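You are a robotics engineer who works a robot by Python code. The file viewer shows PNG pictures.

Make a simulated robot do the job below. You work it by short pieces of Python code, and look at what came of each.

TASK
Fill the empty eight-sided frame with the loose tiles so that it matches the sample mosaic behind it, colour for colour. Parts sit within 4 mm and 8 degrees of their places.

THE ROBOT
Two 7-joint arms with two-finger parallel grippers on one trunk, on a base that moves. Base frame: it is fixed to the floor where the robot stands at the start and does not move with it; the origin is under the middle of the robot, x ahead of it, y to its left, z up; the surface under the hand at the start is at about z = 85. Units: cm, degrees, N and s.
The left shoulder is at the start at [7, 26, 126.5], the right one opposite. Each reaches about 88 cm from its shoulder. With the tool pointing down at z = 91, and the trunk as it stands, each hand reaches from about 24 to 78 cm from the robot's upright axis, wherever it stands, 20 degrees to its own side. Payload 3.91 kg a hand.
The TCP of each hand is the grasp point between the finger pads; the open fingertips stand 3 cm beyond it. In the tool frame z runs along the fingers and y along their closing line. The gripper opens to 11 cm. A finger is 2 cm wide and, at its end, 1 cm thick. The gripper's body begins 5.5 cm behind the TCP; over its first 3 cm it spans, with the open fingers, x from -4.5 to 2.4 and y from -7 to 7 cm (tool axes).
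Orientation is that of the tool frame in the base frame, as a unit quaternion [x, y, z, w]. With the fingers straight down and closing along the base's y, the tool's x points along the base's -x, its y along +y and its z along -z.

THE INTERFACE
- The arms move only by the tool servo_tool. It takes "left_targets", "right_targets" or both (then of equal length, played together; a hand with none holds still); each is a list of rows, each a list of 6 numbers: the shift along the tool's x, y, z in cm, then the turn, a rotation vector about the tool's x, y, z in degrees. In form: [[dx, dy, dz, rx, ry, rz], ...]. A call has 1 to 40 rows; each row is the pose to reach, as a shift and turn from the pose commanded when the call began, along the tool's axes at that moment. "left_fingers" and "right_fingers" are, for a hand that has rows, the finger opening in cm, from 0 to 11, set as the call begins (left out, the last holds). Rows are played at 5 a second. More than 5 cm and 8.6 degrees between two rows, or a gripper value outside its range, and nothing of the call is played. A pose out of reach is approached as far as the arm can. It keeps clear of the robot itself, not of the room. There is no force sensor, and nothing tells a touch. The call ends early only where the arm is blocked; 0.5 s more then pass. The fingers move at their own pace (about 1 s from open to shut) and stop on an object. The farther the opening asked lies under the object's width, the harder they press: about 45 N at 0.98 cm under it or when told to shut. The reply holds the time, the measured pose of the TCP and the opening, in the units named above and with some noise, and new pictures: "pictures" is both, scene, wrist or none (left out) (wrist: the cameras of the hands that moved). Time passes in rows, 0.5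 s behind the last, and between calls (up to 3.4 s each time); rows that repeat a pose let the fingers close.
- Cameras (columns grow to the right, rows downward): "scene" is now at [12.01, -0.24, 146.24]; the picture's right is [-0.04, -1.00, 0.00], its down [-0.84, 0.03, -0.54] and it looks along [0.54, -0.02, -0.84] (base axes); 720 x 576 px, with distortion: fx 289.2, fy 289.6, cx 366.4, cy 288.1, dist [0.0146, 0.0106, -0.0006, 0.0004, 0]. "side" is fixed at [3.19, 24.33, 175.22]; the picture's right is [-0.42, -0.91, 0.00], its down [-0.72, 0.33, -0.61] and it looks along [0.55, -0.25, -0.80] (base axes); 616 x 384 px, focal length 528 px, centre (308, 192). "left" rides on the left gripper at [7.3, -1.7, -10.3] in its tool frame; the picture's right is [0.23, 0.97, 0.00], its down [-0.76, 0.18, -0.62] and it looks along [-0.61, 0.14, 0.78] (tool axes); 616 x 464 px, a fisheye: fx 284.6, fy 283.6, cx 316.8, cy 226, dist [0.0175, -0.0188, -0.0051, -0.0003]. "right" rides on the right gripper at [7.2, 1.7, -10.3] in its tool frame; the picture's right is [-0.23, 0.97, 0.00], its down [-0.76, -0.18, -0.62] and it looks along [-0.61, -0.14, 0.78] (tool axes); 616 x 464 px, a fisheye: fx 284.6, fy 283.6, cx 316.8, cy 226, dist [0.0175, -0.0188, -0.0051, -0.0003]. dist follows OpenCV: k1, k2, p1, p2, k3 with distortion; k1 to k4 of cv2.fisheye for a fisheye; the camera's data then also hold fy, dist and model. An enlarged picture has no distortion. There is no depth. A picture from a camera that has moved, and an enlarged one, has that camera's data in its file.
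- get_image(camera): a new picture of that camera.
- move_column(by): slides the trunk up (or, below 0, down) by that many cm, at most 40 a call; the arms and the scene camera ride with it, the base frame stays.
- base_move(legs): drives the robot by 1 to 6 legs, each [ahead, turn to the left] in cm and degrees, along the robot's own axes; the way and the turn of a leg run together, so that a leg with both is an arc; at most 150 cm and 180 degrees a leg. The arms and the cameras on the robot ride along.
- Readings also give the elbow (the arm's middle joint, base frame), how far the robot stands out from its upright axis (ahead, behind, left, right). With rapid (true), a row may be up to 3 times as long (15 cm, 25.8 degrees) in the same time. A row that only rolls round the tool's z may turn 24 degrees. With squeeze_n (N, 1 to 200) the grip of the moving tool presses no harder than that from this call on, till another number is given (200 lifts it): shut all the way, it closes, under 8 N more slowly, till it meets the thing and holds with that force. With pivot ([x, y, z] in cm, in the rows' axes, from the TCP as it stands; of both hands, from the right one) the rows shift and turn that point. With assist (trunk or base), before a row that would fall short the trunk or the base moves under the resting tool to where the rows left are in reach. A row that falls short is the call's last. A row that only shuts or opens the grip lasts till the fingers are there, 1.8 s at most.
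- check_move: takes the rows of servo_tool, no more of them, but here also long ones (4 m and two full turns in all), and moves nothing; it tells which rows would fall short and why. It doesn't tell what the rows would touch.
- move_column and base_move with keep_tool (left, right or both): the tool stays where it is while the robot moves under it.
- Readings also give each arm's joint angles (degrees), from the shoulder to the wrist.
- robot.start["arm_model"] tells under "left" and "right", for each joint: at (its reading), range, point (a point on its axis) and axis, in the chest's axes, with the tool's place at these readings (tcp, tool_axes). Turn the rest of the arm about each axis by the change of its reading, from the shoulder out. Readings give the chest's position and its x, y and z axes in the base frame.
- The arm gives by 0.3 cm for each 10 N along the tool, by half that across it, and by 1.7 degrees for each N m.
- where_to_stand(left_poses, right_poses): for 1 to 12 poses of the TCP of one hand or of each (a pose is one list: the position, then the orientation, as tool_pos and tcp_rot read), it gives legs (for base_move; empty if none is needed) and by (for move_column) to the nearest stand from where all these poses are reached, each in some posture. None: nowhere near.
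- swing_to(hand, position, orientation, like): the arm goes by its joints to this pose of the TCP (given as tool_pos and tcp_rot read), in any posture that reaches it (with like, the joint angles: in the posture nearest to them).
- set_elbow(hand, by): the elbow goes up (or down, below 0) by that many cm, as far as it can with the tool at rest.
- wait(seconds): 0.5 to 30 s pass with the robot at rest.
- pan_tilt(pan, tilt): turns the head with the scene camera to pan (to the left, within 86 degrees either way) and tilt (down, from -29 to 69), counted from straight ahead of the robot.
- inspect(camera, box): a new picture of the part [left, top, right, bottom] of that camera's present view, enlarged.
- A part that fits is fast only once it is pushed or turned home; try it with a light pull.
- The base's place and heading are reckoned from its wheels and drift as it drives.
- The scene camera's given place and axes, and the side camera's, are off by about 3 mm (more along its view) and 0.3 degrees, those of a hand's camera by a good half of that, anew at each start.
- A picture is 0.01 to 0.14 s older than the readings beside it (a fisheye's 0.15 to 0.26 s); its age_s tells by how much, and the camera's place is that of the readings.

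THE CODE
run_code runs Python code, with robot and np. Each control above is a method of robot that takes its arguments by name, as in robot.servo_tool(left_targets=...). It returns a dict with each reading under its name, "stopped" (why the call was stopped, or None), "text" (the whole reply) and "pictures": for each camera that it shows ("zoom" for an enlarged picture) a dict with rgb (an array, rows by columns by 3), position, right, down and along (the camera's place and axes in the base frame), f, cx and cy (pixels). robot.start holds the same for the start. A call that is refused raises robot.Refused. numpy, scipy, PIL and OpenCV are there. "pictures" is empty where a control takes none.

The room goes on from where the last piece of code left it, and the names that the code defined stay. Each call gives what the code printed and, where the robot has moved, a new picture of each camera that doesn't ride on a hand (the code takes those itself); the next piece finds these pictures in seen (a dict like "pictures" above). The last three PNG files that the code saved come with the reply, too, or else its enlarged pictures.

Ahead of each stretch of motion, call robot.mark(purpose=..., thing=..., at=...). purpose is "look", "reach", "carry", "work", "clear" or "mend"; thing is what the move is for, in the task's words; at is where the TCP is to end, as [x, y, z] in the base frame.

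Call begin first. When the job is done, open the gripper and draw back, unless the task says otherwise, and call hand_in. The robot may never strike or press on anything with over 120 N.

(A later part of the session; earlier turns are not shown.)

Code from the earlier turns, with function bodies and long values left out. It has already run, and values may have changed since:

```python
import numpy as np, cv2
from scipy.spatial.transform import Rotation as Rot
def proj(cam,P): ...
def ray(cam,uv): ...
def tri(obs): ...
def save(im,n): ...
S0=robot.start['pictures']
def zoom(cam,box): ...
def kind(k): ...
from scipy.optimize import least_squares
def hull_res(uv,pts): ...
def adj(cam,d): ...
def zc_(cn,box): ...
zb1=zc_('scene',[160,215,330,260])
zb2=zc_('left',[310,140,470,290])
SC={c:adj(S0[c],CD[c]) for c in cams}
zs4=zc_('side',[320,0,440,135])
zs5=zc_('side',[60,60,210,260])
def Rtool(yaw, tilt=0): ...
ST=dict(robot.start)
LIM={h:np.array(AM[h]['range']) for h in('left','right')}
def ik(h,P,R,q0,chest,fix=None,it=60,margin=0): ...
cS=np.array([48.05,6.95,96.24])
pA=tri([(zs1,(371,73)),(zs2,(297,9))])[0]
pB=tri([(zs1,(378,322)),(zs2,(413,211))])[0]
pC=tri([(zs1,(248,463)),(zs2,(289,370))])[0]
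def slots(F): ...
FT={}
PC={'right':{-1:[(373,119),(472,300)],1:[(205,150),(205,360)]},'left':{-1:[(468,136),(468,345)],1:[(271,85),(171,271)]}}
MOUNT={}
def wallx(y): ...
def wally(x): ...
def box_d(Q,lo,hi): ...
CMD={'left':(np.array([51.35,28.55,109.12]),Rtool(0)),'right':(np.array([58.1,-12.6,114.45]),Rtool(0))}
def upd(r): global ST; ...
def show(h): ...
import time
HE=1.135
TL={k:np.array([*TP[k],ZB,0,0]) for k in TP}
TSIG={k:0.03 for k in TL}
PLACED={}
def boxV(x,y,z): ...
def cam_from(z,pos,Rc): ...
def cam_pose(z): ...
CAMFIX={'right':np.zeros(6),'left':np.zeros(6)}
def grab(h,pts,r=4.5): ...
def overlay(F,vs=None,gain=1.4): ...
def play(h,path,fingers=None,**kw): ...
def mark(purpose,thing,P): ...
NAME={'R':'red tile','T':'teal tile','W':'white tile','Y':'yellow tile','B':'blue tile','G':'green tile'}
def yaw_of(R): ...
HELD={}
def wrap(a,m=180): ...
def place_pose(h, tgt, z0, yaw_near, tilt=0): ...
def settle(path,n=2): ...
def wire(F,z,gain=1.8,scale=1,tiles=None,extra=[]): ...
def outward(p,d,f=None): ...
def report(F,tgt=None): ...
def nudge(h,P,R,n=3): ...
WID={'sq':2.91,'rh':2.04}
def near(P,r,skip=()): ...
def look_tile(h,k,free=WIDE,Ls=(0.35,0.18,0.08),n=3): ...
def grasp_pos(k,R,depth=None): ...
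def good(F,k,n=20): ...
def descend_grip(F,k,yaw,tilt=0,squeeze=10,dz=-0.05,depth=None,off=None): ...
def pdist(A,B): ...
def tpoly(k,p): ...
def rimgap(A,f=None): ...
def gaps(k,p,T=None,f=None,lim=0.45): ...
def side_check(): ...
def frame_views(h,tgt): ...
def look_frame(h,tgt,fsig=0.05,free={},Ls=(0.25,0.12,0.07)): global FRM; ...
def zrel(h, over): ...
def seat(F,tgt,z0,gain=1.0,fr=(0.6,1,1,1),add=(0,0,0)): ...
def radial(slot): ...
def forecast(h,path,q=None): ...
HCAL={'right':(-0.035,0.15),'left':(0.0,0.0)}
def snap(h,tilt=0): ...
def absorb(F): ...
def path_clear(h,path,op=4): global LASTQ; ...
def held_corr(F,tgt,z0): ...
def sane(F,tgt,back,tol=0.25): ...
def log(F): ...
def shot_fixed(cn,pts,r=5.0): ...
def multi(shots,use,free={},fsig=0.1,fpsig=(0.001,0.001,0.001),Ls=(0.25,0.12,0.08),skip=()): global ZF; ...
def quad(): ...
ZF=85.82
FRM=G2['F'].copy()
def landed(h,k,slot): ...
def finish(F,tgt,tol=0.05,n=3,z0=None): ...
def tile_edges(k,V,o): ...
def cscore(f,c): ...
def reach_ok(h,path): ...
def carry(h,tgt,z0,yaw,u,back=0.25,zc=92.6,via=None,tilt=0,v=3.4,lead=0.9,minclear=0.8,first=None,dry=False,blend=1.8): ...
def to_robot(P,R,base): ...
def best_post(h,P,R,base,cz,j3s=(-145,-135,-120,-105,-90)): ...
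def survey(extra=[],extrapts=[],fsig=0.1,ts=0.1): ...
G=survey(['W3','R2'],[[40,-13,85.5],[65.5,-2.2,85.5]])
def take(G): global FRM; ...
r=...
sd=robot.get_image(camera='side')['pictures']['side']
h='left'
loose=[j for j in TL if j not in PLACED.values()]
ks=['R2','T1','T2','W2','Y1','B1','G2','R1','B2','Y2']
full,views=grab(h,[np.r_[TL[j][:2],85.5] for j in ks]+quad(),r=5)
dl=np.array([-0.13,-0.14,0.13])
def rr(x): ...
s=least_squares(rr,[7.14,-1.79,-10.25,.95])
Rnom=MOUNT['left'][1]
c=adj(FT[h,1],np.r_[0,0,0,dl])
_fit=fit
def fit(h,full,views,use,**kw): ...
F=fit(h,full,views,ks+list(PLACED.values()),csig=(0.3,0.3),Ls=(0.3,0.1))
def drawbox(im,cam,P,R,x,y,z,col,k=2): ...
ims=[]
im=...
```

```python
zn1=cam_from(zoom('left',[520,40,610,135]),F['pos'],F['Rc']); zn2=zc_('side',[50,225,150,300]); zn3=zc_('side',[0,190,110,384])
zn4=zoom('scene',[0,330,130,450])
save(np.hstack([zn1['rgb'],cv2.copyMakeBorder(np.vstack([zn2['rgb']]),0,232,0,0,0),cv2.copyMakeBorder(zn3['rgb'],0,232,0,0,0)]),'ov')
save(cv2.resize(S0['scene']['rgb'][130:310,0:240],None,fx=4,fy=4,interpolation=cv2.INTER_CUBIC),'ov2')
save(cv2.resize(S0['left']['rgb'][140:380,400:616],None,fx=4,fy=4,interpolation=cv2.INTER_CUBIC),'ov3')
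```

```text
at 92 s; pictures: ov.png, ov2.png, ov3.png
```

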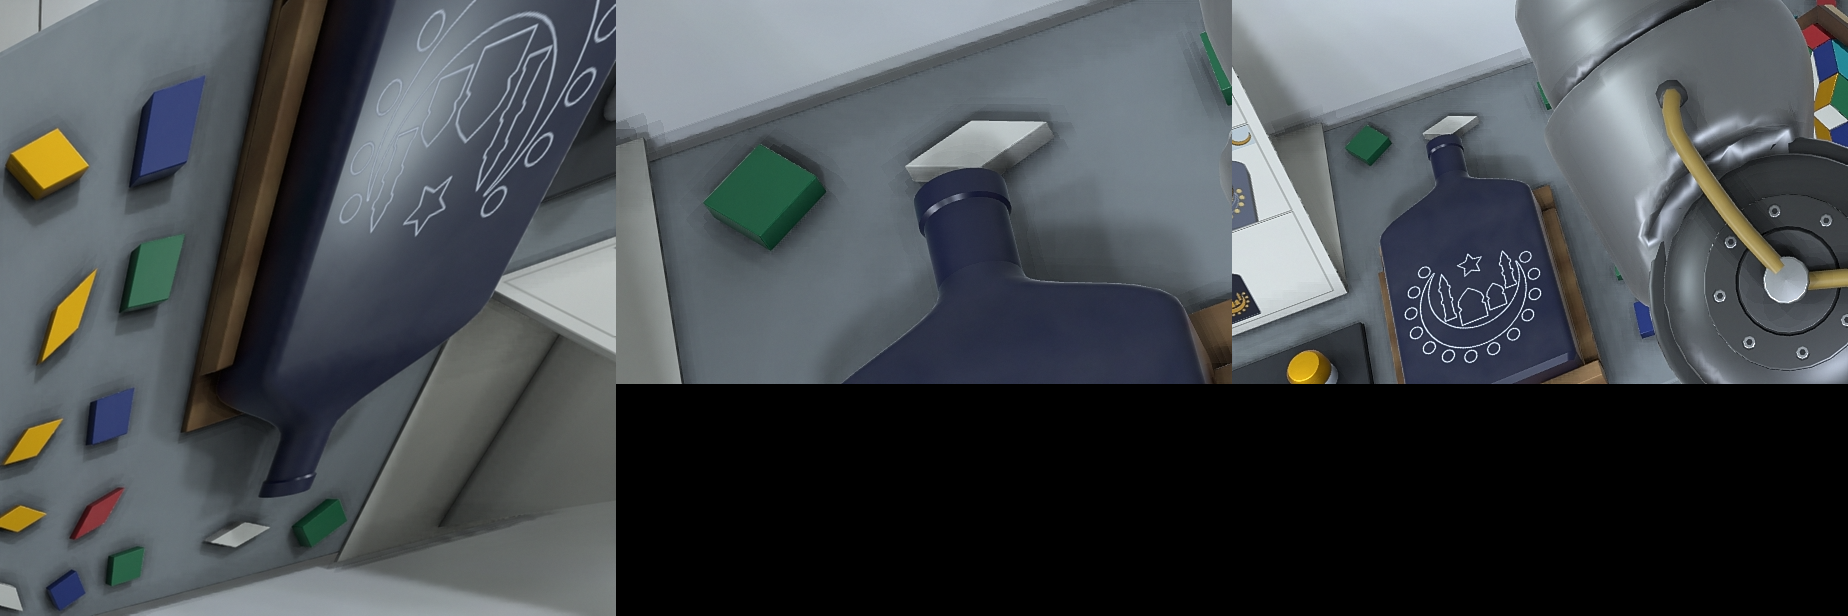

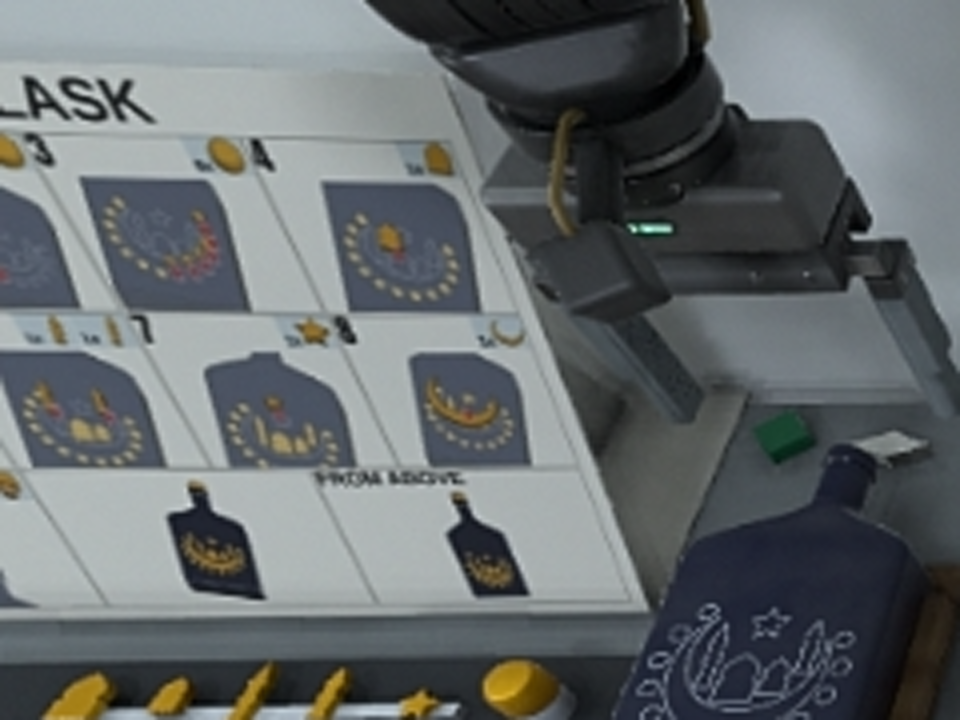

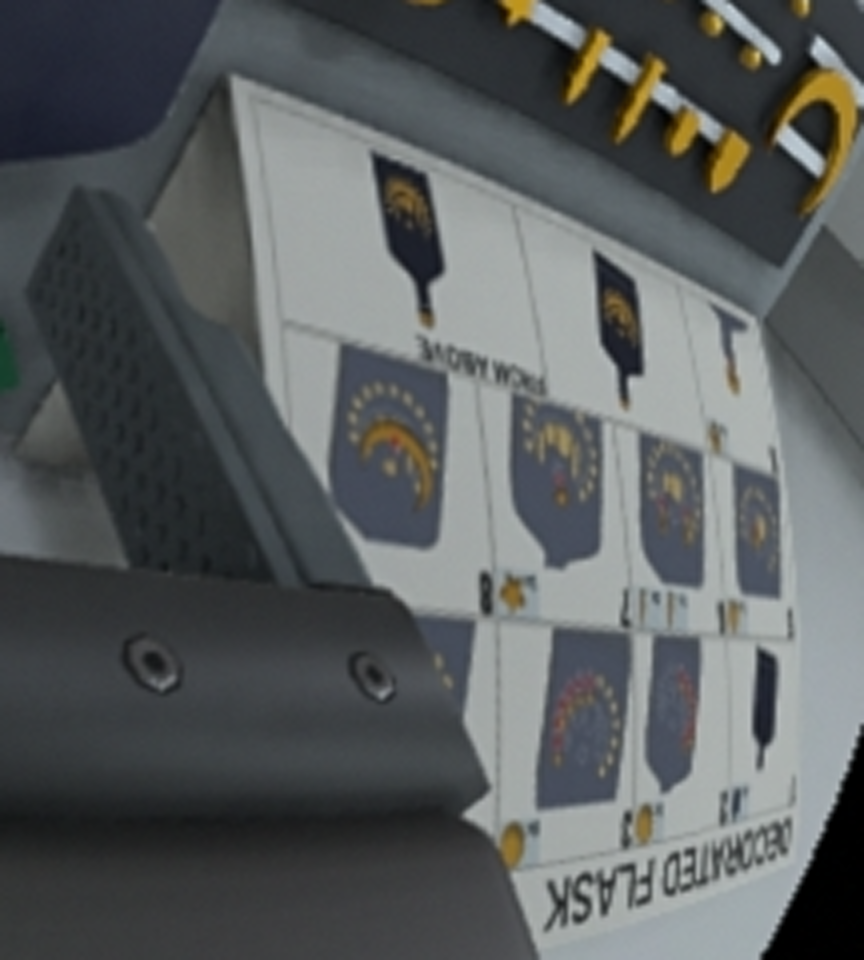

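```python
obs=[(zn1,[(262,496),(285,496),(310,489)]),(zn2,[(301,194),(325,176),(355,168),(383,172)]),(zb2,[(155,294),(170,304),(200,314),(222,310)]),(zb1,[(196,311),(207,305),(225,306),(243,315)])]
def rn(x):
    a=np.linspace(0,2*np.pi,400); C=np.c_[np.full(400,x[0]),x[1]+x[3]*np.cos(a),x[2]+x[3]*np.sin(a)]; o=[]
    for cam,ps in obs:
        o.append(hull_res(proj(cam,np.r_[C,C-[0.8,0,0]]),np.array(ps,float)))
    return np.concatenate(o)
s=least_squares(rn,[64,38.2,88,1.4]); print('mouth',s.x.round(2),s.fun.round(1)); NECK=s.x
d=ray(SC['scene'],np.array([111.3,148.])); print('card top',SC['scene']['position']+d*(49.6-SC['scene']['position'][1])/d[1])
print('flask top',tri([(zb1,(135,496)),(zn3,(1469-1232,265))]))
```

```text
mouth [63.71 38.19 88.23  1.66] [-1.2  0.8  0.9 -0.2 -0.7 -0.4  0.1  0.1 -0.5  0.5  0.9 -1.2  0.3  1.   0.5]
card top [ 69.89901001  49.6        111.12819909]
flask top (array([49.48182597, 38.29014412, 90.56894287]), [0.05879229833408459, 0.025261388312297822])
at 92 s; pictures: none, as the robot has not moved
```

```python
def surf(x,y,z,s=1.2):
    g=[np.linspace(a,b,max(2,int(np.ceil(abs(b-a)/s))+1)) for a,b in(x,y,z)]; I=np.array(np.meshgrid(*[np.arange(len(v)) for v in g],indexing='ij')).reshape(3,-1).T
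    m=((I==0)|(I==[len(v)-1 for v in g])).any(1); I=I[m]; return np.c_[g[0][I[:,0]],g[1][I[:,1]],g[2][I[:,2]]]
def cyl(r,z0,z1): return np.array([[r*np.cos(a),r*np.sin(a),z] for a in np.arange(0,6.28,.26) for z in np.linspace(z0,z1,6)])
BODY={hh:np.r_[surf((-2.45,2.45),(-5.65,5.65),(-10.5,-5.5)),surf((-4.6,-2.4),(-1.5,1.5),(-14,-7)),surf((6.3,9.6),(cy-1.6,cy+1.6),(-12.8,-9.5)),surf((3,7),(cy*.5-1,cy*.5+1),(-14.5,-12)),cyl(3.9,-15,-10.5),cyl(5.2,-23.5,-15)] for hh,cy in(('left',-1.7),('right',1.7))}
def hand_pts(P,R,h,op=4):
    L=[BODY[h]]
    for sg in(-1,1): L+=[surf((-1,1),(sg*op/2,sg*(op/2+1.0)),(1,3),1),surf((-1,1),(sg*op/2,sg*(op/2+1.5)),(-5.5,1),1)]
    if h in HELD: L.append(np.array([[a,b,3.9] for a in(-2.6,0,2.6) for b in(-1.5,1.5)]))
    return P+R.apply(np.concatenate(L))
aS=np.radians(22.5+45*np.arange(8)); nS=np.array([0.017,0.85,0.526]); nS/=np.linalg.norm(nS); uS=np.array([0,0,1.])-nS[2]*nS; uS/=np.linalg.norm(uS); rS=np.cross(uS,nS)
print('check sample verts',[(np.round((p-cS)@nS,2),np.round(np.hypot((p-cS)@uS,(p-cS)@rS),2)) for p in(pA,pB,pC,np.array([37.74,6.38,97.2]))])
def room_clear(Q):
    d={}
    d['back']=(wallx(Q[:,1])-Q[:,0]).min(); d['right']=(Q[:,1]-wally(Q[:,0])).min()
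    e=Q-cS; a=e@nS; rad=(np.c_[e@uS,e@rS]@np.array([np.cos(aS),np.sin(aS)])).max(1)-8.95
    d['sample']=min(np.hypot(np.maximum(np.maximum(a-0.1,-2.4-a),0),np.maximum(rad,0)).min(),(np.linalg.norm(Q-[48,0.9,104.4],axis=1)-1.3).min(),box_d(Q,[40.5,-1,84],[56,11.3,86.4]).min(),box_d(Q,[47.5,0,84],[49.5,8,96]).min())
    nk=np.hypot(np.maximum(Q[:,0]-63.75,0)+np.maximum(58-Q[:,0],0),np.maximum(np.hypot(Q[:,1]-38.19,Q[:,2]-88.23)-1.7,0)).min()
    d['flask']=min(box_d(Q,[36,30,84],[57,48,87.5]).min(),box_d(Q,[38,31.5,84],[59.5,45,90.7]).min(),nk)
    cu=np.array([15.5,0,26.1])/30.36; cn=np.array([-cu[2],0,cu[0]]); e=Q-[54.4,49.6,85]
    d['card']=min(box_d(np.c_[e@cu,e[:,1],e@cn],[0,0,-.5],[30.4,45,.2]).min(),box_d(Q,[54,49.3,84],[74,90,85.3]).min(),box_d(Q,[62,56,84],[74,90,105]).min())
    return {k:round(float(v),1) for k,v in d.items()}
def chest_T():
    return np.array(ST['chest position']),Rot.from_matrix(np.array(ST['chest axes']).T)
def forecast(h,path,q=None):
    q=np.array(ST[h+'_joint angles']) if q is None else q; c,Rb=chest_T(); out=[]
    for p,R in path:
        q,e,pts=ik(h,Rb.inv().apply(p-c),Rb.inv()*R,q,np.zeros(3),margin=1); out.append((q,e,Rb.apply(pts)+c))
    return out
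def j7(P,R):
    c,Rb=chest_T(); L0=LIM['left'].copy(); LIM['left'][6]=[-400,400]
    q,e,pts=ik('left',Rb.inv().apply(P-c),Rb.inv()*R,[82,30,-115,70,-58,0,150+wrap(yaw_of(R)+90,360)-70],np.zeros(3),fix=2); LIM['left'][:]=L0
    return (round(q[6]),round(np.minimum(q-L0[:,0],L0[:,1]-q)[:6].min())) if e<.1 else None
for k in loose:
    th=TL[k][2]; ys=[th+90*i for i in range(4)] if kind(k)=='sq' else [th+s+a for s in(22.5,-22.5) for a in(0,180)]
    out=[]
    for y in sorted(wrap(np.array(ys)+90,360)-90):
        for t in(0,10,-10,20,-20):
            R=Rtool(y,t); P=grasp_pos(k,R); c=room_clear(hand_pts(P,R,'left',WID[kind(k)]+0.9)); m=min(c,key=c.get)
            if c[m]>=(1.2 if m!='flask' else 0.4): out.append('y%.0f t%d %s%.1f %s'%(y,t,m[0],c[m],j7(P,R))); break
    print(k,' | '.join(out))
for s_,(p,c_) in slots(FRM).items():
    if s_ in PLACED: continue
    ys=[p[2]+90*i for i in range(4)] if kind(c_)=='sq' else [p[2]+s+a for s in(22.5,-22.5) for a in(0,180)]; out=[]
    for y in sorted(wrap(np.array(ys)+90,360)-90):
        R=Rtool(y); P=np.r_[p[:2],90]; c=min(min(room_clear(hand_pts(P+[0,0,dz],R,'left',3)).values()) for dz in(0,3,6,10)); out.append('y%.0f %.1f %s'%(y,c,j7(P,R)))
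    print(s_,c_,' | '.join(out))
```

```text
check sample verts [(np.float64(0.01), np.float64(9.46)), (np.float64(-0.87), np.float64(9.29)), (np.float64(-1.0), np.float64(9.47)), (np.float64(-0.15), np.float64(10.37))]
G1 
W1 y-250 t0 f0.4 (-128, 32) | y-116 t0 f0.4 (7, 32) | y-70 t0 f0.4 (52, 32) | y64 t0 f0.4 (187, 32)
G2 y-268 t-20 b1.2 (-138, 32) | y-178 t-20 b2.1 (-40, 32) | y-88 t20 b1.2 (42, 32) | y2 t0 b1.6 (138, 32)
B1 y-156 t-20 b1.7 (-4, 32) | y24 t10 b2.8 (171, 32)
W2 y-164 t-20 b2.7 (-4, 31) | y-119 t-10 b1.8 (37, 22) | y16 t0 b2.0 (165, 29) | y61 t10 b1.8 (217, 22)
R1 y-256 t0 f6.1 (-110, 31) | y-211 t0 b2.7 (-65, 31) | y-76 t0 f6.3 (70, 31) | y-31 t0 f4.7 (115, 31)
Y1 y-255 t0 s3.3 (-97, 29) | y-120 t0 s3.8 (38, 29) | y-75 t0 s3.3 (83, 29) | y60 t-10 s3.3 (211, 32)
B2 y-182 t0 f2.8 (-29, 32) | y-92 t0 f5.1 (61, 32) | y-2 t0 f2.8 (151, 32) | y88 t0 f5.1 (241, 32)
Y2 y-229 t0 s2.8 (-66, 29) | y-94 t0 s4.4 (69, 29) | y-49 t0 s2.8 (114, 29) | y86 t0 s1.4 (249, 29)
G3 y-188 t0 f0.8 (-32, 24) | y-98 t0 f2.9 (58, 24) | y-8 t0 f0.8 (148, 24) | y82 t0 f2.9 (238, 24)
Y3 y-248 t0 s3.8 (-81, 24) | y-203 t0 s4.3 (-36, 24) | y-68 t0 s5.8 (99, 24) | y-23 t0 s4.3 (144, 24)
B3 y-186 t0 f1.1 (-26, 16) | y-96 t0 f3.3 (64, 16) | y-6 t0 f1.1 (154, 16) | y84 t0 f3.3 (244, 16)
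Y4 y-269 t0 s2.0 (-88, 14) | y-134 t0 s3.3 (47, 14) | y-89 t0 s5.0 (92, 14) | y46 t0 s3.3 (227, 14)
T1 y-256 t0 b1.8 (-97, 27) | y-121 t0 b1.7 (38, 27) | y-76 t0 b1.8 (83, 27) | y59 t0 b1.7 (218, 27)
T2 y-238 t20 s1.6 (-79, 7) | y-58 t-20 s1.2 (101, 7)
R2 y-160 t-10 b1.3 (9, 24) | y-25 t0 s1.2 (137, 26) | y20 t0 b2.9 (182, 26)
W3 y-214 t0 s8.5 (-5, 19) | y-169 t0 s8.1 (40, 19) | y-34 t0 s8.5 (175, 19) | y11 t0 s8.5 (220, 19)
q0 B y-204 3.0 (-31, 23) | y-114 6.9 (59, 23) | y-24 7.9 (149, 23) | y66 6.9 (239, 23)
s0 Y y-204 4.9 (-28, 22) | y-159 6.2 (17, 22) | y-24 9.9 (152, 22) | y21 9.9 (197, 22)
o1 R y-249 6.4 (-75, 23) | y-204 3.0 (-30, 23) | y-69 3.6 (105, 23) | y-24 7.4 (150, 23)
q1 G y-249 7.5 (-70, 23) | y-159 6.4 (20, 23) | y-69 2.9 (110, 23) | y21 6.4 (200, 23)
s1 W y-159 7.0 (20, 23) | y-114 5.7 (65, 23) | y21 9.0 (200, 23) | y66 9.7 (245, 23)
o2 T y-204 3.9 (-21, 23) | y-159 3.9 (24, 23) | y-24 3.9 (159, 23) | y21 3.9 (204, 23)
q2 B y-204 5.4 (-18, 23) | y-114 1.7 (72, 23) | y-24 5.4 (162, 23) | y66 5.9 (252, 23)
s2 Y y-249 9.0 (-66, 23) | y-114 4.0 (69, 23) | y-69 4.3 (114, 23) | y66 8.4 (249, 23)
o3 R y-159 4.8 (32, 22) | y-114 1.1 (77, 22) | y21 4.8 (212, 22) | y66 5.5 (257, 22)
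q3 G y-249 8.1 (-58, 22) | y-159 7.4 (32, 22) | y-69 4.1 (122, 22) | y21 7.4 (212, 22)
s3 W y-249 8.9 (-63, 22) | y-204 8.1 (-18, 22) | y-69 4.5 (117, 22) | y-24 8.1 (162, 22)
o4 T y-249 9.8 (-55, 22) | y-114 5.0 (80, 22) | y-69 6.5 (125, 22) | y66 9.8 (260, 22)
q4 B y-204 11.1 (-14, 22) | y-114 7.6 (76, 22) | y-24 11.1 (166, 22) | y66 11.9 (256, 22)
s4 Y y-204 9.8 (-17, 22) | y-159 9.9 (28, 22) | y-24 9.8 (163, 22) | y21 9.9 (208, 22)
q5 G y-249 12.0 (-66, 22) | y-159 11.0 (24, 22) | y-69 11.0 (114, 22) | y21 14.1 (204, 22)
s5 W y-159 11.0 (26, 22) | y-114 8.2 (71, 22) | y21 12.0 (206, 22) | y66 12.5 (251, 22)
s6 Y y-249 11.2 (-68, 22) | y-114 9.4 (67, 22) | y-69 9.6 (112, 22) | y66 11.7 (247, 22)
at 92 s; pictures: none, as the robot has not moved
```

```python
for k,y,ts in [('G1',36.2,(10,15,20,25,30,35)),('G1',-143.8,(-15,-20,-25,-30)),('G1',-53.8,(15,25)),('W1',-70.5,(0,5,10,15)),('W1',-115.5,(0,-5,-10,-15)),('W1',64.5,(0,5,10)),('T2',-57.7,(-12,-15,-18,-21,-25)),('T2',-237.7,(12,15,18,21,25)),('B1',23.7,(0,4,7,10)),('G2',2,(0,5)),('W2',15.6,(0,5)),('R2',-24.7,(0,-4)),('T1',-76,(0,)),('T1',-121,(0,))]:
    for t in ts:
        R=Rtool(y,t); P=grasp_pos(k,R,0.45 if t==0 else 0.55)
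        Q=hand_pts(P,R,'left',WID[kind(k)]+0.9); print(k,y,t,room_clear(Q),'zmin body %.1f'%Q[:len(BODY['left']),2].min(),j7(P,R))
print(grasp_pos('G1',Rtool(36,20)),Rtool(36,20).apply([[1,0,3],[-1,0,3]]))
```

```text
G1 36.2 10 {'back': 1.6, 'right': 76.6, 'sample': 26.7, 'flask': 4.8, 'card': 0.9} zmin body 93.6 (154, 32)
G1 36.2 15 {'back': 2.2, 'right': 75.9, 'sample': 25.9, 'flask': 4.1, 'card': 0.8} zmin body 93.3 (156, 32)
G1 36.2 20 {'back': 2.8, 'right': 75.3, 'sample': 25.0, 'flask': 3.4, 'card': 1.0} zmin body 93.0 (158, 32)
G1 36.2 25 {'back': 3.3, 'right': 74.7, 'sample': 24.0, 'flask': 2.5, 'card': 1.4} zmin body 92.6 (159, 32)
G1 36.2 30 {'back': 3.3, 'right': 73.7, 'sample': 23.2, 'flask': 1.3, 'card': 1.6} zmin body 92.0 (160, 32)
G1 36.2 35 {'back': 3.3, 'right': 72.6, 'sample': 22.4, 'flask': 0.1, 'card': 1.7} zmin body 90.8 (161, 32)
G1 -143.8 -15 {'back': 1.0, 'right': 77.4, 'sample': 30.1, 'flask': 4.1, 'card': 0.8} zmin body 93.3 (-24, 32)
G1 -143.8 -20 {'back': 2.0, 'right': 76.1, 'sample': 29.4, 'flask': 3.4, 'card': 1.0} zmin body 93.0 (-22, 32)
G1 -143.8 -25 {'back': 3.1, 'right': 74.8, 'sample': 28.1, 'flask': 2.7, 'card': 1.4} zmin body 92.6 (-21, 32)
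G1 -143.8 -30 {'back': 3.3, 'right': 73.7, 'sample': 27.0, 'flask': 1.9, 'card': 1.4} zmin body 92.1 (-20, 32)
G1 -53.8 15 {'back': 1.1, 'right': 83.1, 'sample': 32.7, 'flask': 3.3, 'card': 0.0} zmin body 93.3 (62, 32)
G1 -53.8 25 {'back': 2.1, 'right': 84.1, 'sample': 33.5, 'flask': 2.8, 'card': 0.0} zmin body 92.6 (69, 32)
W1 -70.5 0 {'back': 0.8, 'right': 73.6, 'sample': 24.2, 'flask': 0.4, 'card': 3.1} zmin body 94.1 (52, 32)
W1 -70.5 5 {'back': 1.1, 'right': 74.7, 'sample': 24.8, 'flask': 0.3, 'card': 1.8} zmin body 93.8 (51, 32)
W1 -70.5 10 {'back': 1.4, 'right': 75.6, 'sample': 25.5, 'flask': 0.2, 'card': 0.6} zmin body 93.6 (51, 32)
W1 -70.5 15 {'back': 1.6, 'right': 76.5, 'sample': 26.2, 'flask': 0.1, 'card': 0.0} zmin body 93.3 (51, 32)
W1 -115.5 0 {'back': 0.8, 'right': 73.6, 'sample': 25.3, 'flask': 0.4, 'card': 3.8} zmin body 94.1 (7, 32)
W1 -115.5 -5 {'back': 1.1, 'right': 71.5, 'sample': 24.4, 'flask': 0.3, 'card': 4.0} zmin body 93.8 (10, 32)
W1 -115.5 -10 {'back': 1.5, 'right': 69.4, 'sample': 23.5, 'flask': 0.1, 'card': 4.8} zmin body 93.6 (13, 32)
W1 -115.5 -15 {'back': 1.8, 'right': 67.5, 'sample': 22.6, 'flask': 0.0, 'card': 5.8} zmin body 93.3 (17, 30)
W1 64.5 0 {'back': 0.8, 'right': 68.6, 'sample': 21.5, 'flask': 0.4, 'card': 6.9} zmin body 94.1 (187, 32)
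W1 64.5 5 {'back': 1.1, 'right': 67.4, 'sample': 20.2, 'flask': 0.3, 'card': 8.3} zmin body 93.8 (190, 32)
W1 64.5 10 {'back': 1.5, 'right': 66.3, 'sample': 19.0, 'flask': 0.1, 'card': 9.0} zmin body 93.6 (193, 32)
T2 -57.7 -12 {'back': 4.6, 'right': 37.0, 'sample': 0.4, 'flask': 22.2, 'card': 38.6} zmin body 93.5 (106, 15)
T2 -57.7 -15 {'back': 3.9, 'right': 36.0, 'sample': 0.9, 'flask': 22.9, 'card': 39.2} zmin body 93.3 (105, 12)
T2 -57.7 -18 {'back': 3.1, 'right': 34.9, 'sample': 1.0, 'flask': 22.9, 'card': 39.8} zmin body 93.1 (102, 9)
T2 -57.7 -21 {'back': 2.4, 'right': 33.9, 'sample': 1.3, 'flask': 22.9, 'card': 40.5} zmin body 92.9 (100, 6)
T2 -57.7 -25 {'back': 1.6, 'right': 32.5, 'sample': 1.5, 'flask': 23.0, 'card': 41.3} zmin body 92.6 (94, 1)
T2 -237.7 12 {'back': 3.0, 'right': 36.2, 'sample': 0.4, 'flask': 22.9, 'card': 40.6} zmin body 93.5 (-74, 15)
T2 -237.7 15 {'back': 2.7, 'right': 35.6, 'sample': 0.9, 'flask': 22.9, 'card': 41.0} zmin body 93.3 (-75, 12)
T2 -237.7 18 {'back': 2.3, 'right': 34.9, 'sample': 1.3, 'flask': 22.9, 'card': 41.4} zmin body 93.1 (-78, 9)
T2 -237.7 21 {'back': 2.0, 'right': 33.9, 'sample': 1.8, 'flask': 22.9, 'card': 41.6} zmin body 92.9 (-80, 6)
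T2 -237.7 25 {'back': 1.6, 'right': 32.5, 'sample': 2.3, 'flask': 23.0, 'card': 41.6} zmin body 92.6 (-86, 1)
B1 23.7 0 {'back': 0.8, 'right': 55.3, 'sample': 8.0, 'flask': 8.1, 'card': 22.7} zmin body 94.1 (165, 30)
B1 23.7 4 {'back': 1.8, 'right': 54.9, 'sample': 7.2, 'flask': 7.9, 'card': 22.9} zmin body 93.8 (168, 31)
B1 23.7 7 {'back': 2.3, 'right': 54.6, 'sample': 6.6, 'flask': 7.9, 'card': 23.1} zmin body 93.7 (169, 32)
B1 23.7 10 {'back': 2.8, 'right': 54.2, 'sample': 6.0, 'flask': 7.8, 'card': 23.4} zmin body 93.6 (171, 32)
G2 2 0 {'back': 1.6, 'right': 62.5, 'sample': 15.2, 'flask': 6.1, 'card': 17.0} zmin body 94.1 (138, 32)
G2 2 5 {'back': 3.0, 'right': 62.4, 'sample': 14.6, 'flask': 5.4, 'card': 17.0} zmin body 93.8 (140, 32)
W2 15.6 0 {'back': 2.0, 'right': 49.8, 'sample': 2.8, 'flask': 12.9, 'card': 29.0} zmin body 94.1 (165, 29)
W2 15.6 5 {'back': 3.2, 'right': 49.4, 'sample': 2.0, 'flask': 12.9, 'card': 29.2} zmin body 93.8 (168, 30)
R2 -24.7 0 {'back': 2.9, 'right': 32.8, 'sample': 1.2, 'flask': 28.2, 'card': 45.7} zmin body 94.1 (137, 26)
R2 -24.7 -4 {'back': 1.2, 'right': 32.5, 'sample': 2.1, 'flask': 28.6, 'card': 46.1} zmin body 93.8 (134, 22)
T1 -76 0 {'back': 1.8, 'right': 39.8, 'sample': 1.9, 'flask': 20.2, 'card': 36.5} zmin body 94.1 (83, 27)
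T1 -121 0 {'back': 1.7, 'right': 39.8, 'sample': 1.9, 'flask': 21.0, 'card': 36.0} zmin body 94.1 (38, 27)
[67.8578404  44.78410368 88.72109801] [[ 0.06987303  0.05076572 -3.16109801]
 [ 1.59032762  1.15544065 -2.47705772]]
at 92 s; pictures: none, as the robot has not moved
```

```python
def yt(R):
    ey=R.apply([0,1,0]); y=np.degrees(np.arctan2(-ey[0],ey[1])); y=wrap(y+90,360)-90
    z=Rot.from_euler('z',-y,degrees=True).apply(R.apply([0,0,1])); return y,np.degrees(np.arctan2(z[0],-z[2]))
def plan2(h,W,v=4.0,w=7.8,blend=4.0,vend=0.6,vstart=1.2,bl0=2.0):
    P0,R0=CMD[h]; X=np.array([[*P0,*yt(R0)]]+[list(x) for x in W],float); resid=(R0*Rtool(*X[0,3:]).inv()).as_rotvec()
    keep=np.r_[True,np.linalg.norm(np.diff(X,axis=0),axis=1)>1e-3]; X=X[keep]
    n=len(X); L=np.maximum(np.linalg.norm(np.diff(X[:,:3],axis=0),axis=1),1e-6); D=[X[0]]
    for i in range(1,n):
        if i<n-1:
            b_=bl0 if (X[i,2]<96) else blend
            fa=min(b_/L[i-1],.5 if i>1 else .6); fb=min(b_/L[i],.5 if i<n-2 else .6)
            a=X[i]+(X[i-1]-X[i])*fa; b=X[i]+(X[i+1]-X[i])*fb
            D+=list(np.linspace(D[-1],a,25)[1:]); D+=[(1-t)**2*a+2*t*(1-t)*X[i]+t*t*b for t in np.linspace(0,1,16)[1:]]
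        else: D+=list(np.linspace(D[-1],X[i],40)[1:])
    D=np.array(D); d=np.diff(D,axis=0); ds=np.maximum(np.linalg.norm(d[:,:3],axis=1),np.linalg.norm(d[:,3:],axis=1)*v/w)+1e-9
    s=np.r_[0,np.cumsum(ds)]; sm=(s[1:]+s[:-1])/2
    vv=np.minimum(v,np.minimum(np.sqrt(vstart**2+1.6*sm),np.sqrt(vend**2+1.2*(s[-1]-sm))))
    t=np.r_[0,np.cumsum(ds/vv)]; N=max(1,int(np.ceil(t[-1]))); ts=np.linspace(0,t[-1],N+1)[1:]
    Y=np.array([np.interp(ts,t,D[:,j]) for j in range(5)]).T
    return [(y[:3],Rot.from_rotvec(resid*(1-(i+1)/N))*Rtool(y[3],y[4])) for i,y in enumerate(Y)]
def route(h,Pe,ye,te,op,up0=None,up1=None,want=2.5,vend=0.6,ops=None):
    P0,R0=CMD[h]; y0,t0=yt(R0); up0=np.array([0,0,1.]) if up0 is None else np.array(up0); up1=np.array([0,0,1.]) if up1 is None else np.array(up1)
    at=lambda P,u,z:P+u*(z-P[2])/u[2]
    c0=room_clear(hand_pts(P0,R0,h,op)); c1=room_clear(hand_pts(Pe,Rtool(ye,te),h,op)); cands=[]
    zs0=[z for z in(92.6,97,102,107,111) if z>P0[2]+1] or [P0[2]]; zs1=[z for z in(93,97,102,107,111) if z>Pe[2]+1]
    cross=(P0[1]-4)*(Pe[1]-4)<0
    for za in zs0:
        for zb in zs1:
            A=at(P0,up0,za); B=at(Pe,up1,zb); mids=[[]]
            f=np.clip((4-A[1])/(B[1]-A[1]+1e-9),.2,.8) if cross else .5; M=A+(B-A)*f
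            for zc in(95,100,104,108,112,116):
                if zc<max(za,zb)-3: continue
                for xc in{round(M[0]),max(round(M[0]),56),max(round(M[0]),61),max(round(M[0]),64)}: mids.append([np.array([xc,M[1],zc])])
            for m in mids:
                Ps=np.array([A]+m+[B]); l=np.r_[0,np.cumsum(np.linalg.norm(np.diff(Ps,axis=0),axis=1))]; fr=l/l[-1]
                W=[[*p,y0+(ye-y0)*g,t0+(te-t0)*g] for p,g in zip(Ps,fr)]+[[*Pe,ye,te]]
                cands.append((max(l[-1],abs(ye-y0)*4/7.8)+0.3*l[-1]+1.3*(np.linalg.norm(A-P0)+np.linalg.norm(B-Pe)),W))
    cands.sort(key=lambda c:c[0]); best=None
    for cost,W in cands:
        path=plan2(h,W,vend=vend); worst=9
        for p,R in path:
            c=room_clear(hand_pts(p,R,h,op)); d0=np.hypot(*(p-P0)[:2]); d1=np.hypot(*(p-Pe)[:2])
            worst=min(worst,min(c[k_]-min(want,c0[k_]+0.2*d0-0.15,c1[k_]+0.2*d1-0.15) for k_ in c))
            if worst<-0.001 and best is not None and worst<best[0]: break
        if worst>=-0.001:
            if all(f[1]<0.05 for f in forecast(h,path)): return path,W
            continue
        if best is None or worst>best[0]: best=(worst,path,W)
    print('no route with full margin; best',round(best[0],2)); return best[1],best[2]
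def vet(h,path,op,minclear):
    c=path_clear(h,path,op); t=reach_ok(h,path); print(len(path),'rows',c,'q',LASTQ.round())
    assert min(c.values())>=minclear,c
    assert 'every row is in reach' in t,t
def approach(h,k,yaw,extra=1.2,tilt=0,hov=1.7,minclear=0.8,up0=None,up1=None,depth=None,dry=False):
    R=Rtool(yaw,tilt); Pg=grasp_pos(k,R,depth); u=np.array([0,0,1.]) if up1 is None else np.array(up1)/up1[2]; Ph=Pg+u*hov; op=WID[kind(k)]+extra
    path,W=route(h,Ph,yaw,tilt,op,up0,up1,vend=0.4); path=settle(path,2); print(np.round(W,0).tolist()); vet(h,path,op,minclear)
    if dry: return path
    mark('reach',NAME[k[0]],Pg); play(h,path,op); show(h)
    F=look_tile(h,k); report(F); print(' tile moved',(F['T'][k]-TL[k])[:3].round(2)); log(F); return F
def zrel(h,over,tilt=0):
    k,c,Rr=HELD[h]; R=Rtool(0,tilt); low=R.apply([[1,0,3],[-1,0,3]])[:,2].min()-R.apply(c)[2]+HE/2; return max(over+0.12-low,ZF+0.03)
def carry(h,tgt,z0,yaw,u,back=0.3,tilt=0,lead=0.9,minclear=0.8,up0=None,dry=False):
    k=HELD[h][0]; Pt,Rt=place_pose(h,tgt,z0,yaw,tilt); d=np.r_[-np.array(u),1.0]; Pe=Pt+d*back; Pm=Pt+d*(back+lead)
    path,W=route(h,Pm,yaw+wrap(yaw_of(Rt)-yaw,360),tilt,WID[kind(k)],up0,vend=0.9); print(np.round(W,0).tolist())
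    path+=[(Pm+(Pe-Pm)*f,Rt) for f in(0.55,0.88,1,1,1)]; vet(h,path,WID[kind(k)],minclear)
    if dry: return path
    mark('carry',NAME[k[0]],Pt); play(h,path); show(h); F=look_frame(h,tgt); report(F,tgt); print(' gaps',gaps(k,F['T'][k],F['T'])); return F
h='left'; k='R2'; t0=time.time()
path=approach(h,k,-24.7,dry=True); print(time.time()-t0)
for i,(p,R) in enumerate(path): print(p.round(1),room_clear(hand_pts(p,R,h,max(3.3,11-2*i))))
save(np.zeros((8,8,3),np.uint8),'n')
```

```text
[[59.0, -1.0, 118.0, -30.0, 0.0], [66.0, -2.0, 93.0, -25.0, 0.0], [66.0, -2.0, 90.0, -25.0, 0.0]]
14 rows {'back': 2.9, 'right': 32.8, 'sample': 1.4, 'flask': 28.7, 'card': 45.2, 'elbow': 49.8, 'j5': 2.9, 'fore': 12.6} q [  81.   28. -116.   70.  -59.    3.  139.]
0.40412378311157227
[ 59.1  -0.8 116.7] {'back': 9.3, 'right': 33.7, 'sample': 12.1, 'flask': 34.9, 'card': 44.7}
[ 59.7  -0.9 114.7] {'back': 8.7, 'right': 34.0, 'sample': 11.1, 'flask': 34.3, 'card': 45.5}
[ 60.4  -1.  111.9] {'back': 8.0, 'right': 33.9, 'sample': 8.8, 'flask': 33.6, 'card': 45.8}
[ 61.4  -1.3 108.6] {'back': 7.1, 'right': 33.7, 'sample': 7.5, 'flask': 32.9, 'card': 45.5}
[ 62.3  -1.5 105. ] {'back': 6.1, 'right': 33.5, 'sample': 7.0, 'flask': 32.3, 'card': 45.3}
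[ 63.3  -1.7 101.5] {'back': 5.1, 'right': 33.3, 'sample': 7.2, 'flask': 31.6, 'card': 45.2}
[64.1 -1.9 98.4] {'back': 4.3, 'right': 33.1, 'sample': 5.7, 'flask': 30.6, 'card': 45.3}
[64.8 -2.  95.8] {'back': 3.6, 'right': 33.0, 'sample': 3.6, 'flask': 29.9, 'card': 45.5}
[65.3 -2.1 93.7] {'back': 3.1, 'right': 32.9, 'sample': 2.3, 'flask': 29.4, 'card': 45.6}
[65.5 -2.2 92. ] {'back': 2.9, 'right': 32.8, 'sample': 1.7, 'flask': 29.0, 'card': 45.6}
[65.6 -2.2 90.9] {'back': 2.9, 'right': 32.8, 'sample': 1.5, 'flask': 28.8, 'card': 45.6}
[65.6 -2.2 90.3] {'back': 2.9, 'right': 32.8, 'sample': 1.4, 'flask': 28.7, 'card': 45.6}
[65.6 -2.2 90.3] {'back': 2.9, 'right': 32.8, 'sample': 1.4, 'flask': 28.7, 'card': 45.6}
[65.6 -2.2 90.3] {'back': 2.9, 'right': 32.8, 'sample': 1.4, 'flask': 28.7, 'card': 45.6}
at 92 s; pictures: scene, side, n.png
```

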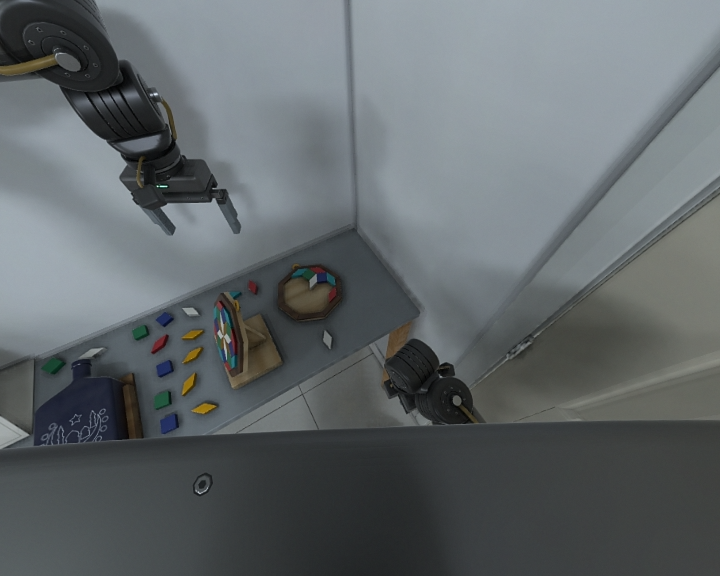

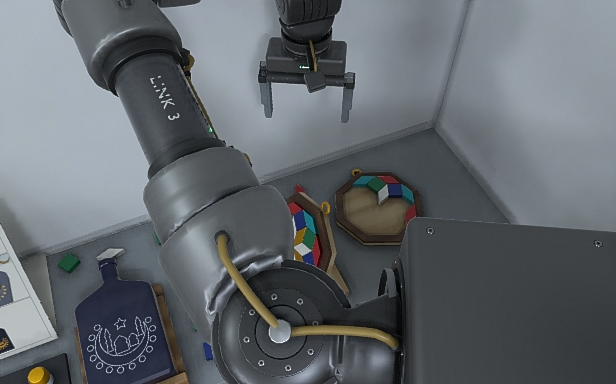

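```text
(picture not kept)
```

```python
F=approach(h,k,-24.7); save(overlay(F,[0,1]),'ov')
```

```text
[[59.0, -1.0, 118.0, -30.0, 0.0], [66.0, -2.0, 93.0, -25.0, 0.0], [66.0, -2.0, 90.0, -25.0, 0.0]]
14 rows {'back': 2.9, 'right': 32.8, 'sample': 1.4, 'flask': 28.7, 'card': 45.2, 'elbow': 49.8, 'j5': 2.9, 'fore': 12.6} q [  81.   28. -116.   70.  -59.    3.  139.]
t 94.9 left [65.66 -2.2  89.87] err [ 0.1  -0.01 -0.39] [-0.14 -0.09 -0.12] open 3.27 q [81.5, 27.9, -118.0, 69.7, -57.3, 3.4, 139.6] elbow [56.16, 15.49, 128.86] chest [0.03, -0.01, 135.52] out [63.5, 28.4, 49.6, 33.9]
dcam [-0.25  0.12  0.03  0.03  0.05  0.03] {'R2': (42, 0.03, 0.01), 'T1': (56, 0.02, 0.0), 'T2': (42, 0.05, -0.0)} frame [0. 0. 0.]
 tool-cmd [ 0.032 -0.029 -0.363] [ 0.   -0.14 -0.17] tip z 86.90
 tile moved [ 0.02  0.02 -0.06]
at 95 s; pictures: scene, side, ov.png
```

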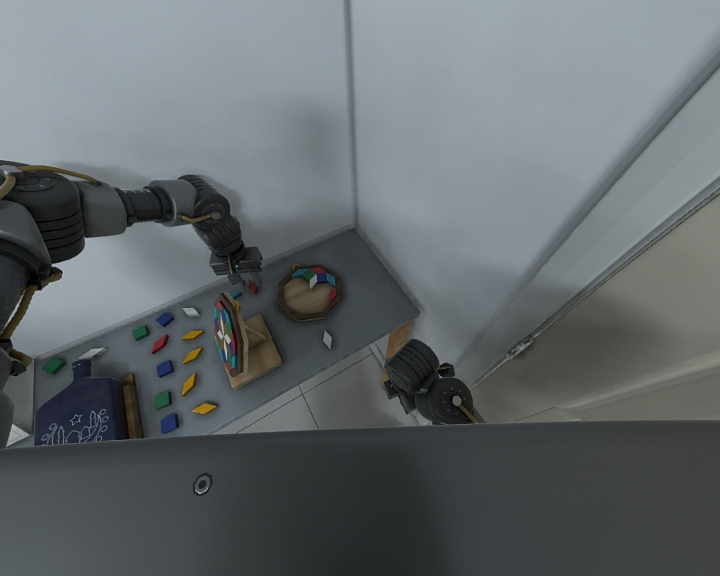

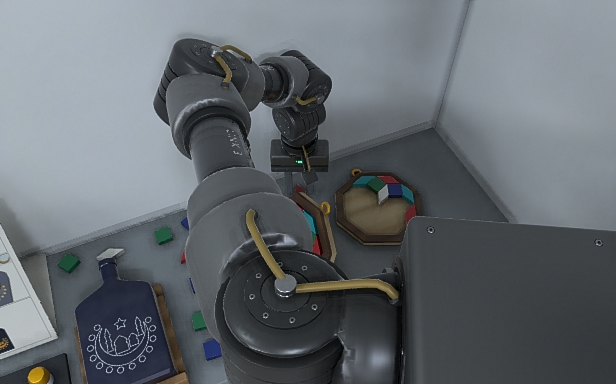

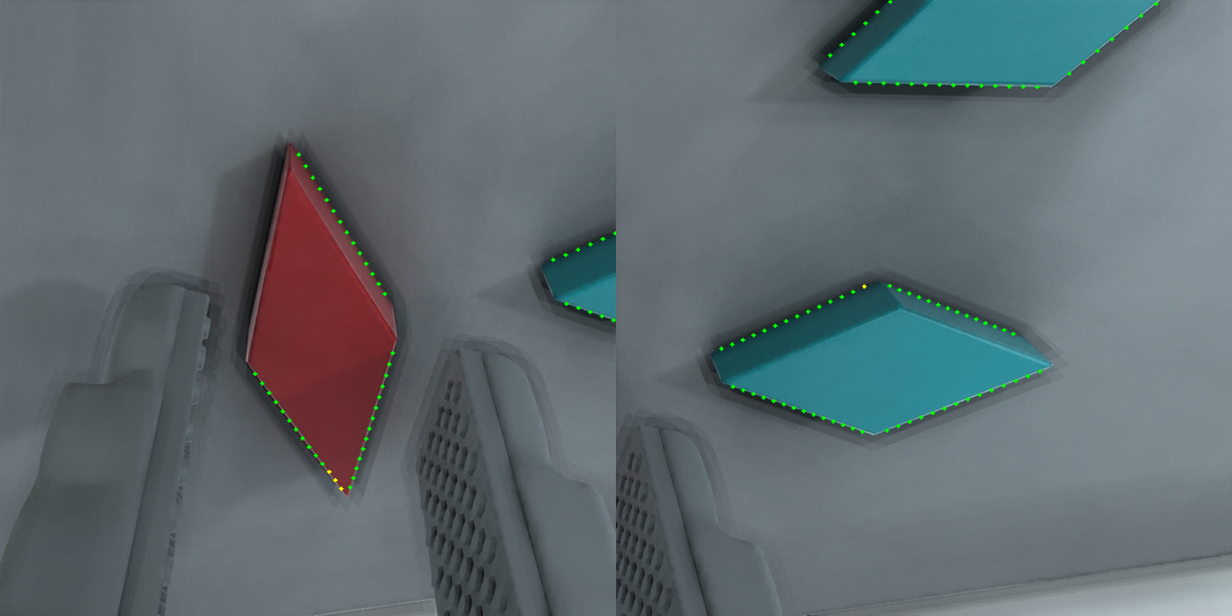

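```python
F=descend_grip(F,k,-24.7,dz=-0.12); save(overlay(F,[0]),'ov')
```

```text
t 97.5 left [65.77 -2.23 88.52] err [ 0.22 -0.09 -0.28] [ 0.19  0.17 -0.11] open 1.99 q [79.9, 27.0, -118.1, 67.0, -56.6, 4.0, 138.4] elbow [56.19, 14.98, 127.85] chest [0.02, -0.02, 135.52] out [63.7, 28.4, 49.0, 33.9]
dcam [-0.27  0.08  0.01  0.02  0.05  0.02] {'R2': (29, 0.04, 0.0), 'T1': (56, 0.02, -0.0), 'T2': (42, 0.06, 0.01)} frame [0. 0. 0.]
 tool-cmd [ 0.059  0.015 -0.268] [ 0.21  0.09 -0.28] tip z 85.54
 in hand [-0.003 -0.002  3.128] [22.75 -0.1  -0.28] depth 0.47
at 98 s; pictures: scene, side, ov.png
```

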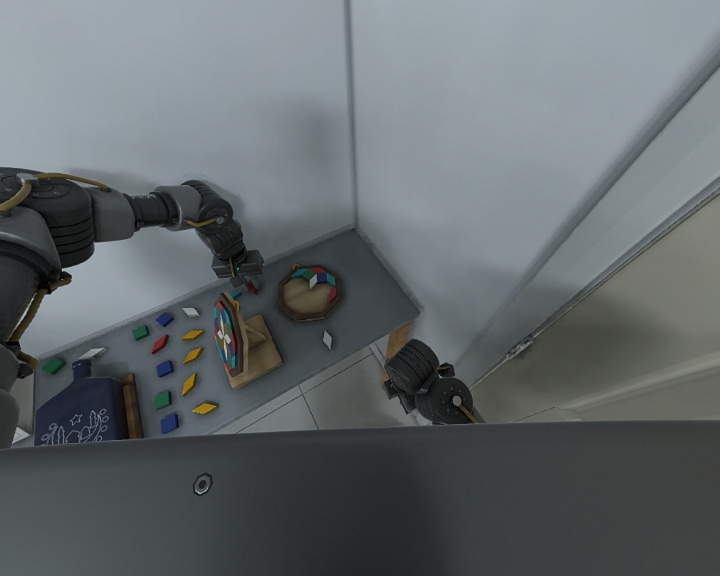

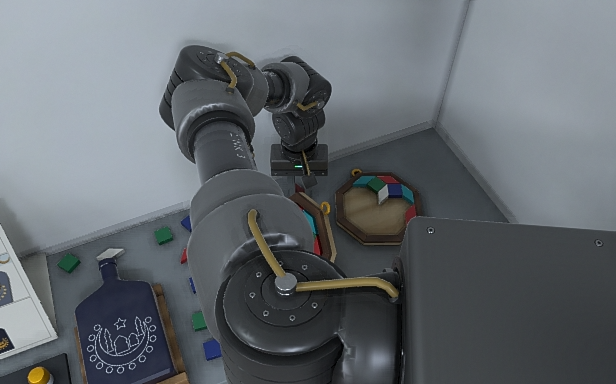

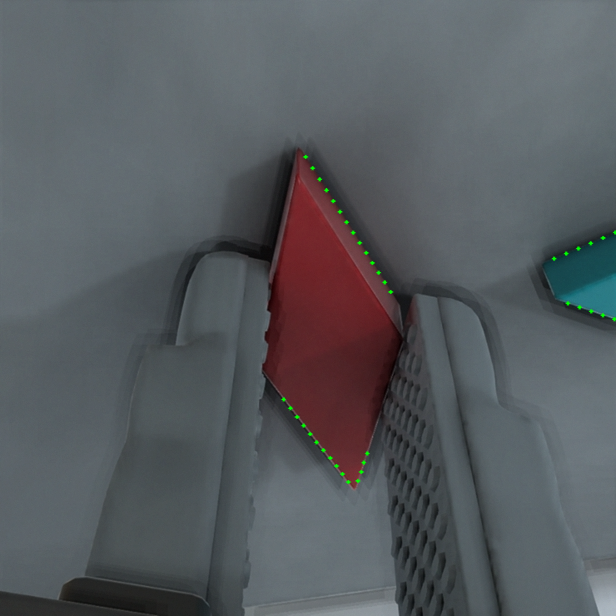

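```python
CMD[h]=(CMD[h][0]+[0.04,0,-0.25],CMD[h][1]); CAMFIX['left'][:3]+=[-0.1,0.05,0]
HCAL['left']=(0.0,0.1); snap(h)
RIM=86.45
slot='o1'; tgt=outward(slots(FRM)[slot][0],0.075); z0=zrel(h,RIM); print(z0,gaps(k,tgt))
F=carry(h,tgt,z0,-68.7,radial(slot)+0.25*np.array([.69,-.72]),back=0.35); absorb(F)
save(np.hstack([wire(F,F['views'][0]),overlay(F,[1,2])]),'ov')
```

```text
85.87454814206322 {'o0': 0.22, 'rim0': 0.01, 'rim1': 0.01}
[[66.0, -2.0, 93.0, -25.0, -0.0], [62.0, -7.0, 95.0, -48.0, -0.0], [59.0, -11.0, 93.0, -69.0, 0.0], [59.0, -11.0, 91.0, -69.0, 0.0]]
15 rows {'back': 2.8, 'right': 24.5, 'sample': 1.4, 'flask': 28.6, 'card': 45.6, 'elbow': 41.7, 'j5': 2.9, 'fore': 12.5} q [  84.   16. -124.   71.  -54.    5.  110.]
t 100.6 left [ 60.12 -11.    89.97] err [ 0.03 -0.03  0.05] [0.06 0.09 0.23] open 1.99 q [84.0, 16.0, -122.8, 71.6, -55.5, 4.8, 109.8] elbow [54.78, 7.57, 129.63] chest [-0.03, 0.12, 135.21] out [63.1, 28.4, 42.3, 33.9]
dcam [-0.02  0.   -0.05 -0.   -0.03 -0.01] {'T4': (21, 0.02, 0.01), 'W4': (25, 0.02, 0.01), 'R2': (30, 0.02, 0.02), 'F': (99, 0.04, -0.01)} frame [-0.    -0.001 -0.002]
 tool-cmd [-0.031 -0.083  0.094] [0.07 0.   0.14] tip z 87.01
 held R2 [ 60.08 -11.06 -46.28  86.33  -0.08  -0.14] dheld [-0.02  0.01 -0.01 -0.08 -0.2   0.14]
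 err [-0.328 -0.269] 0.0
 gaps {'o0': 0.35, 'rim0': 0.42, 'rim1': 0.39}
at 101 s; pictures: scene, side, ov.png
```

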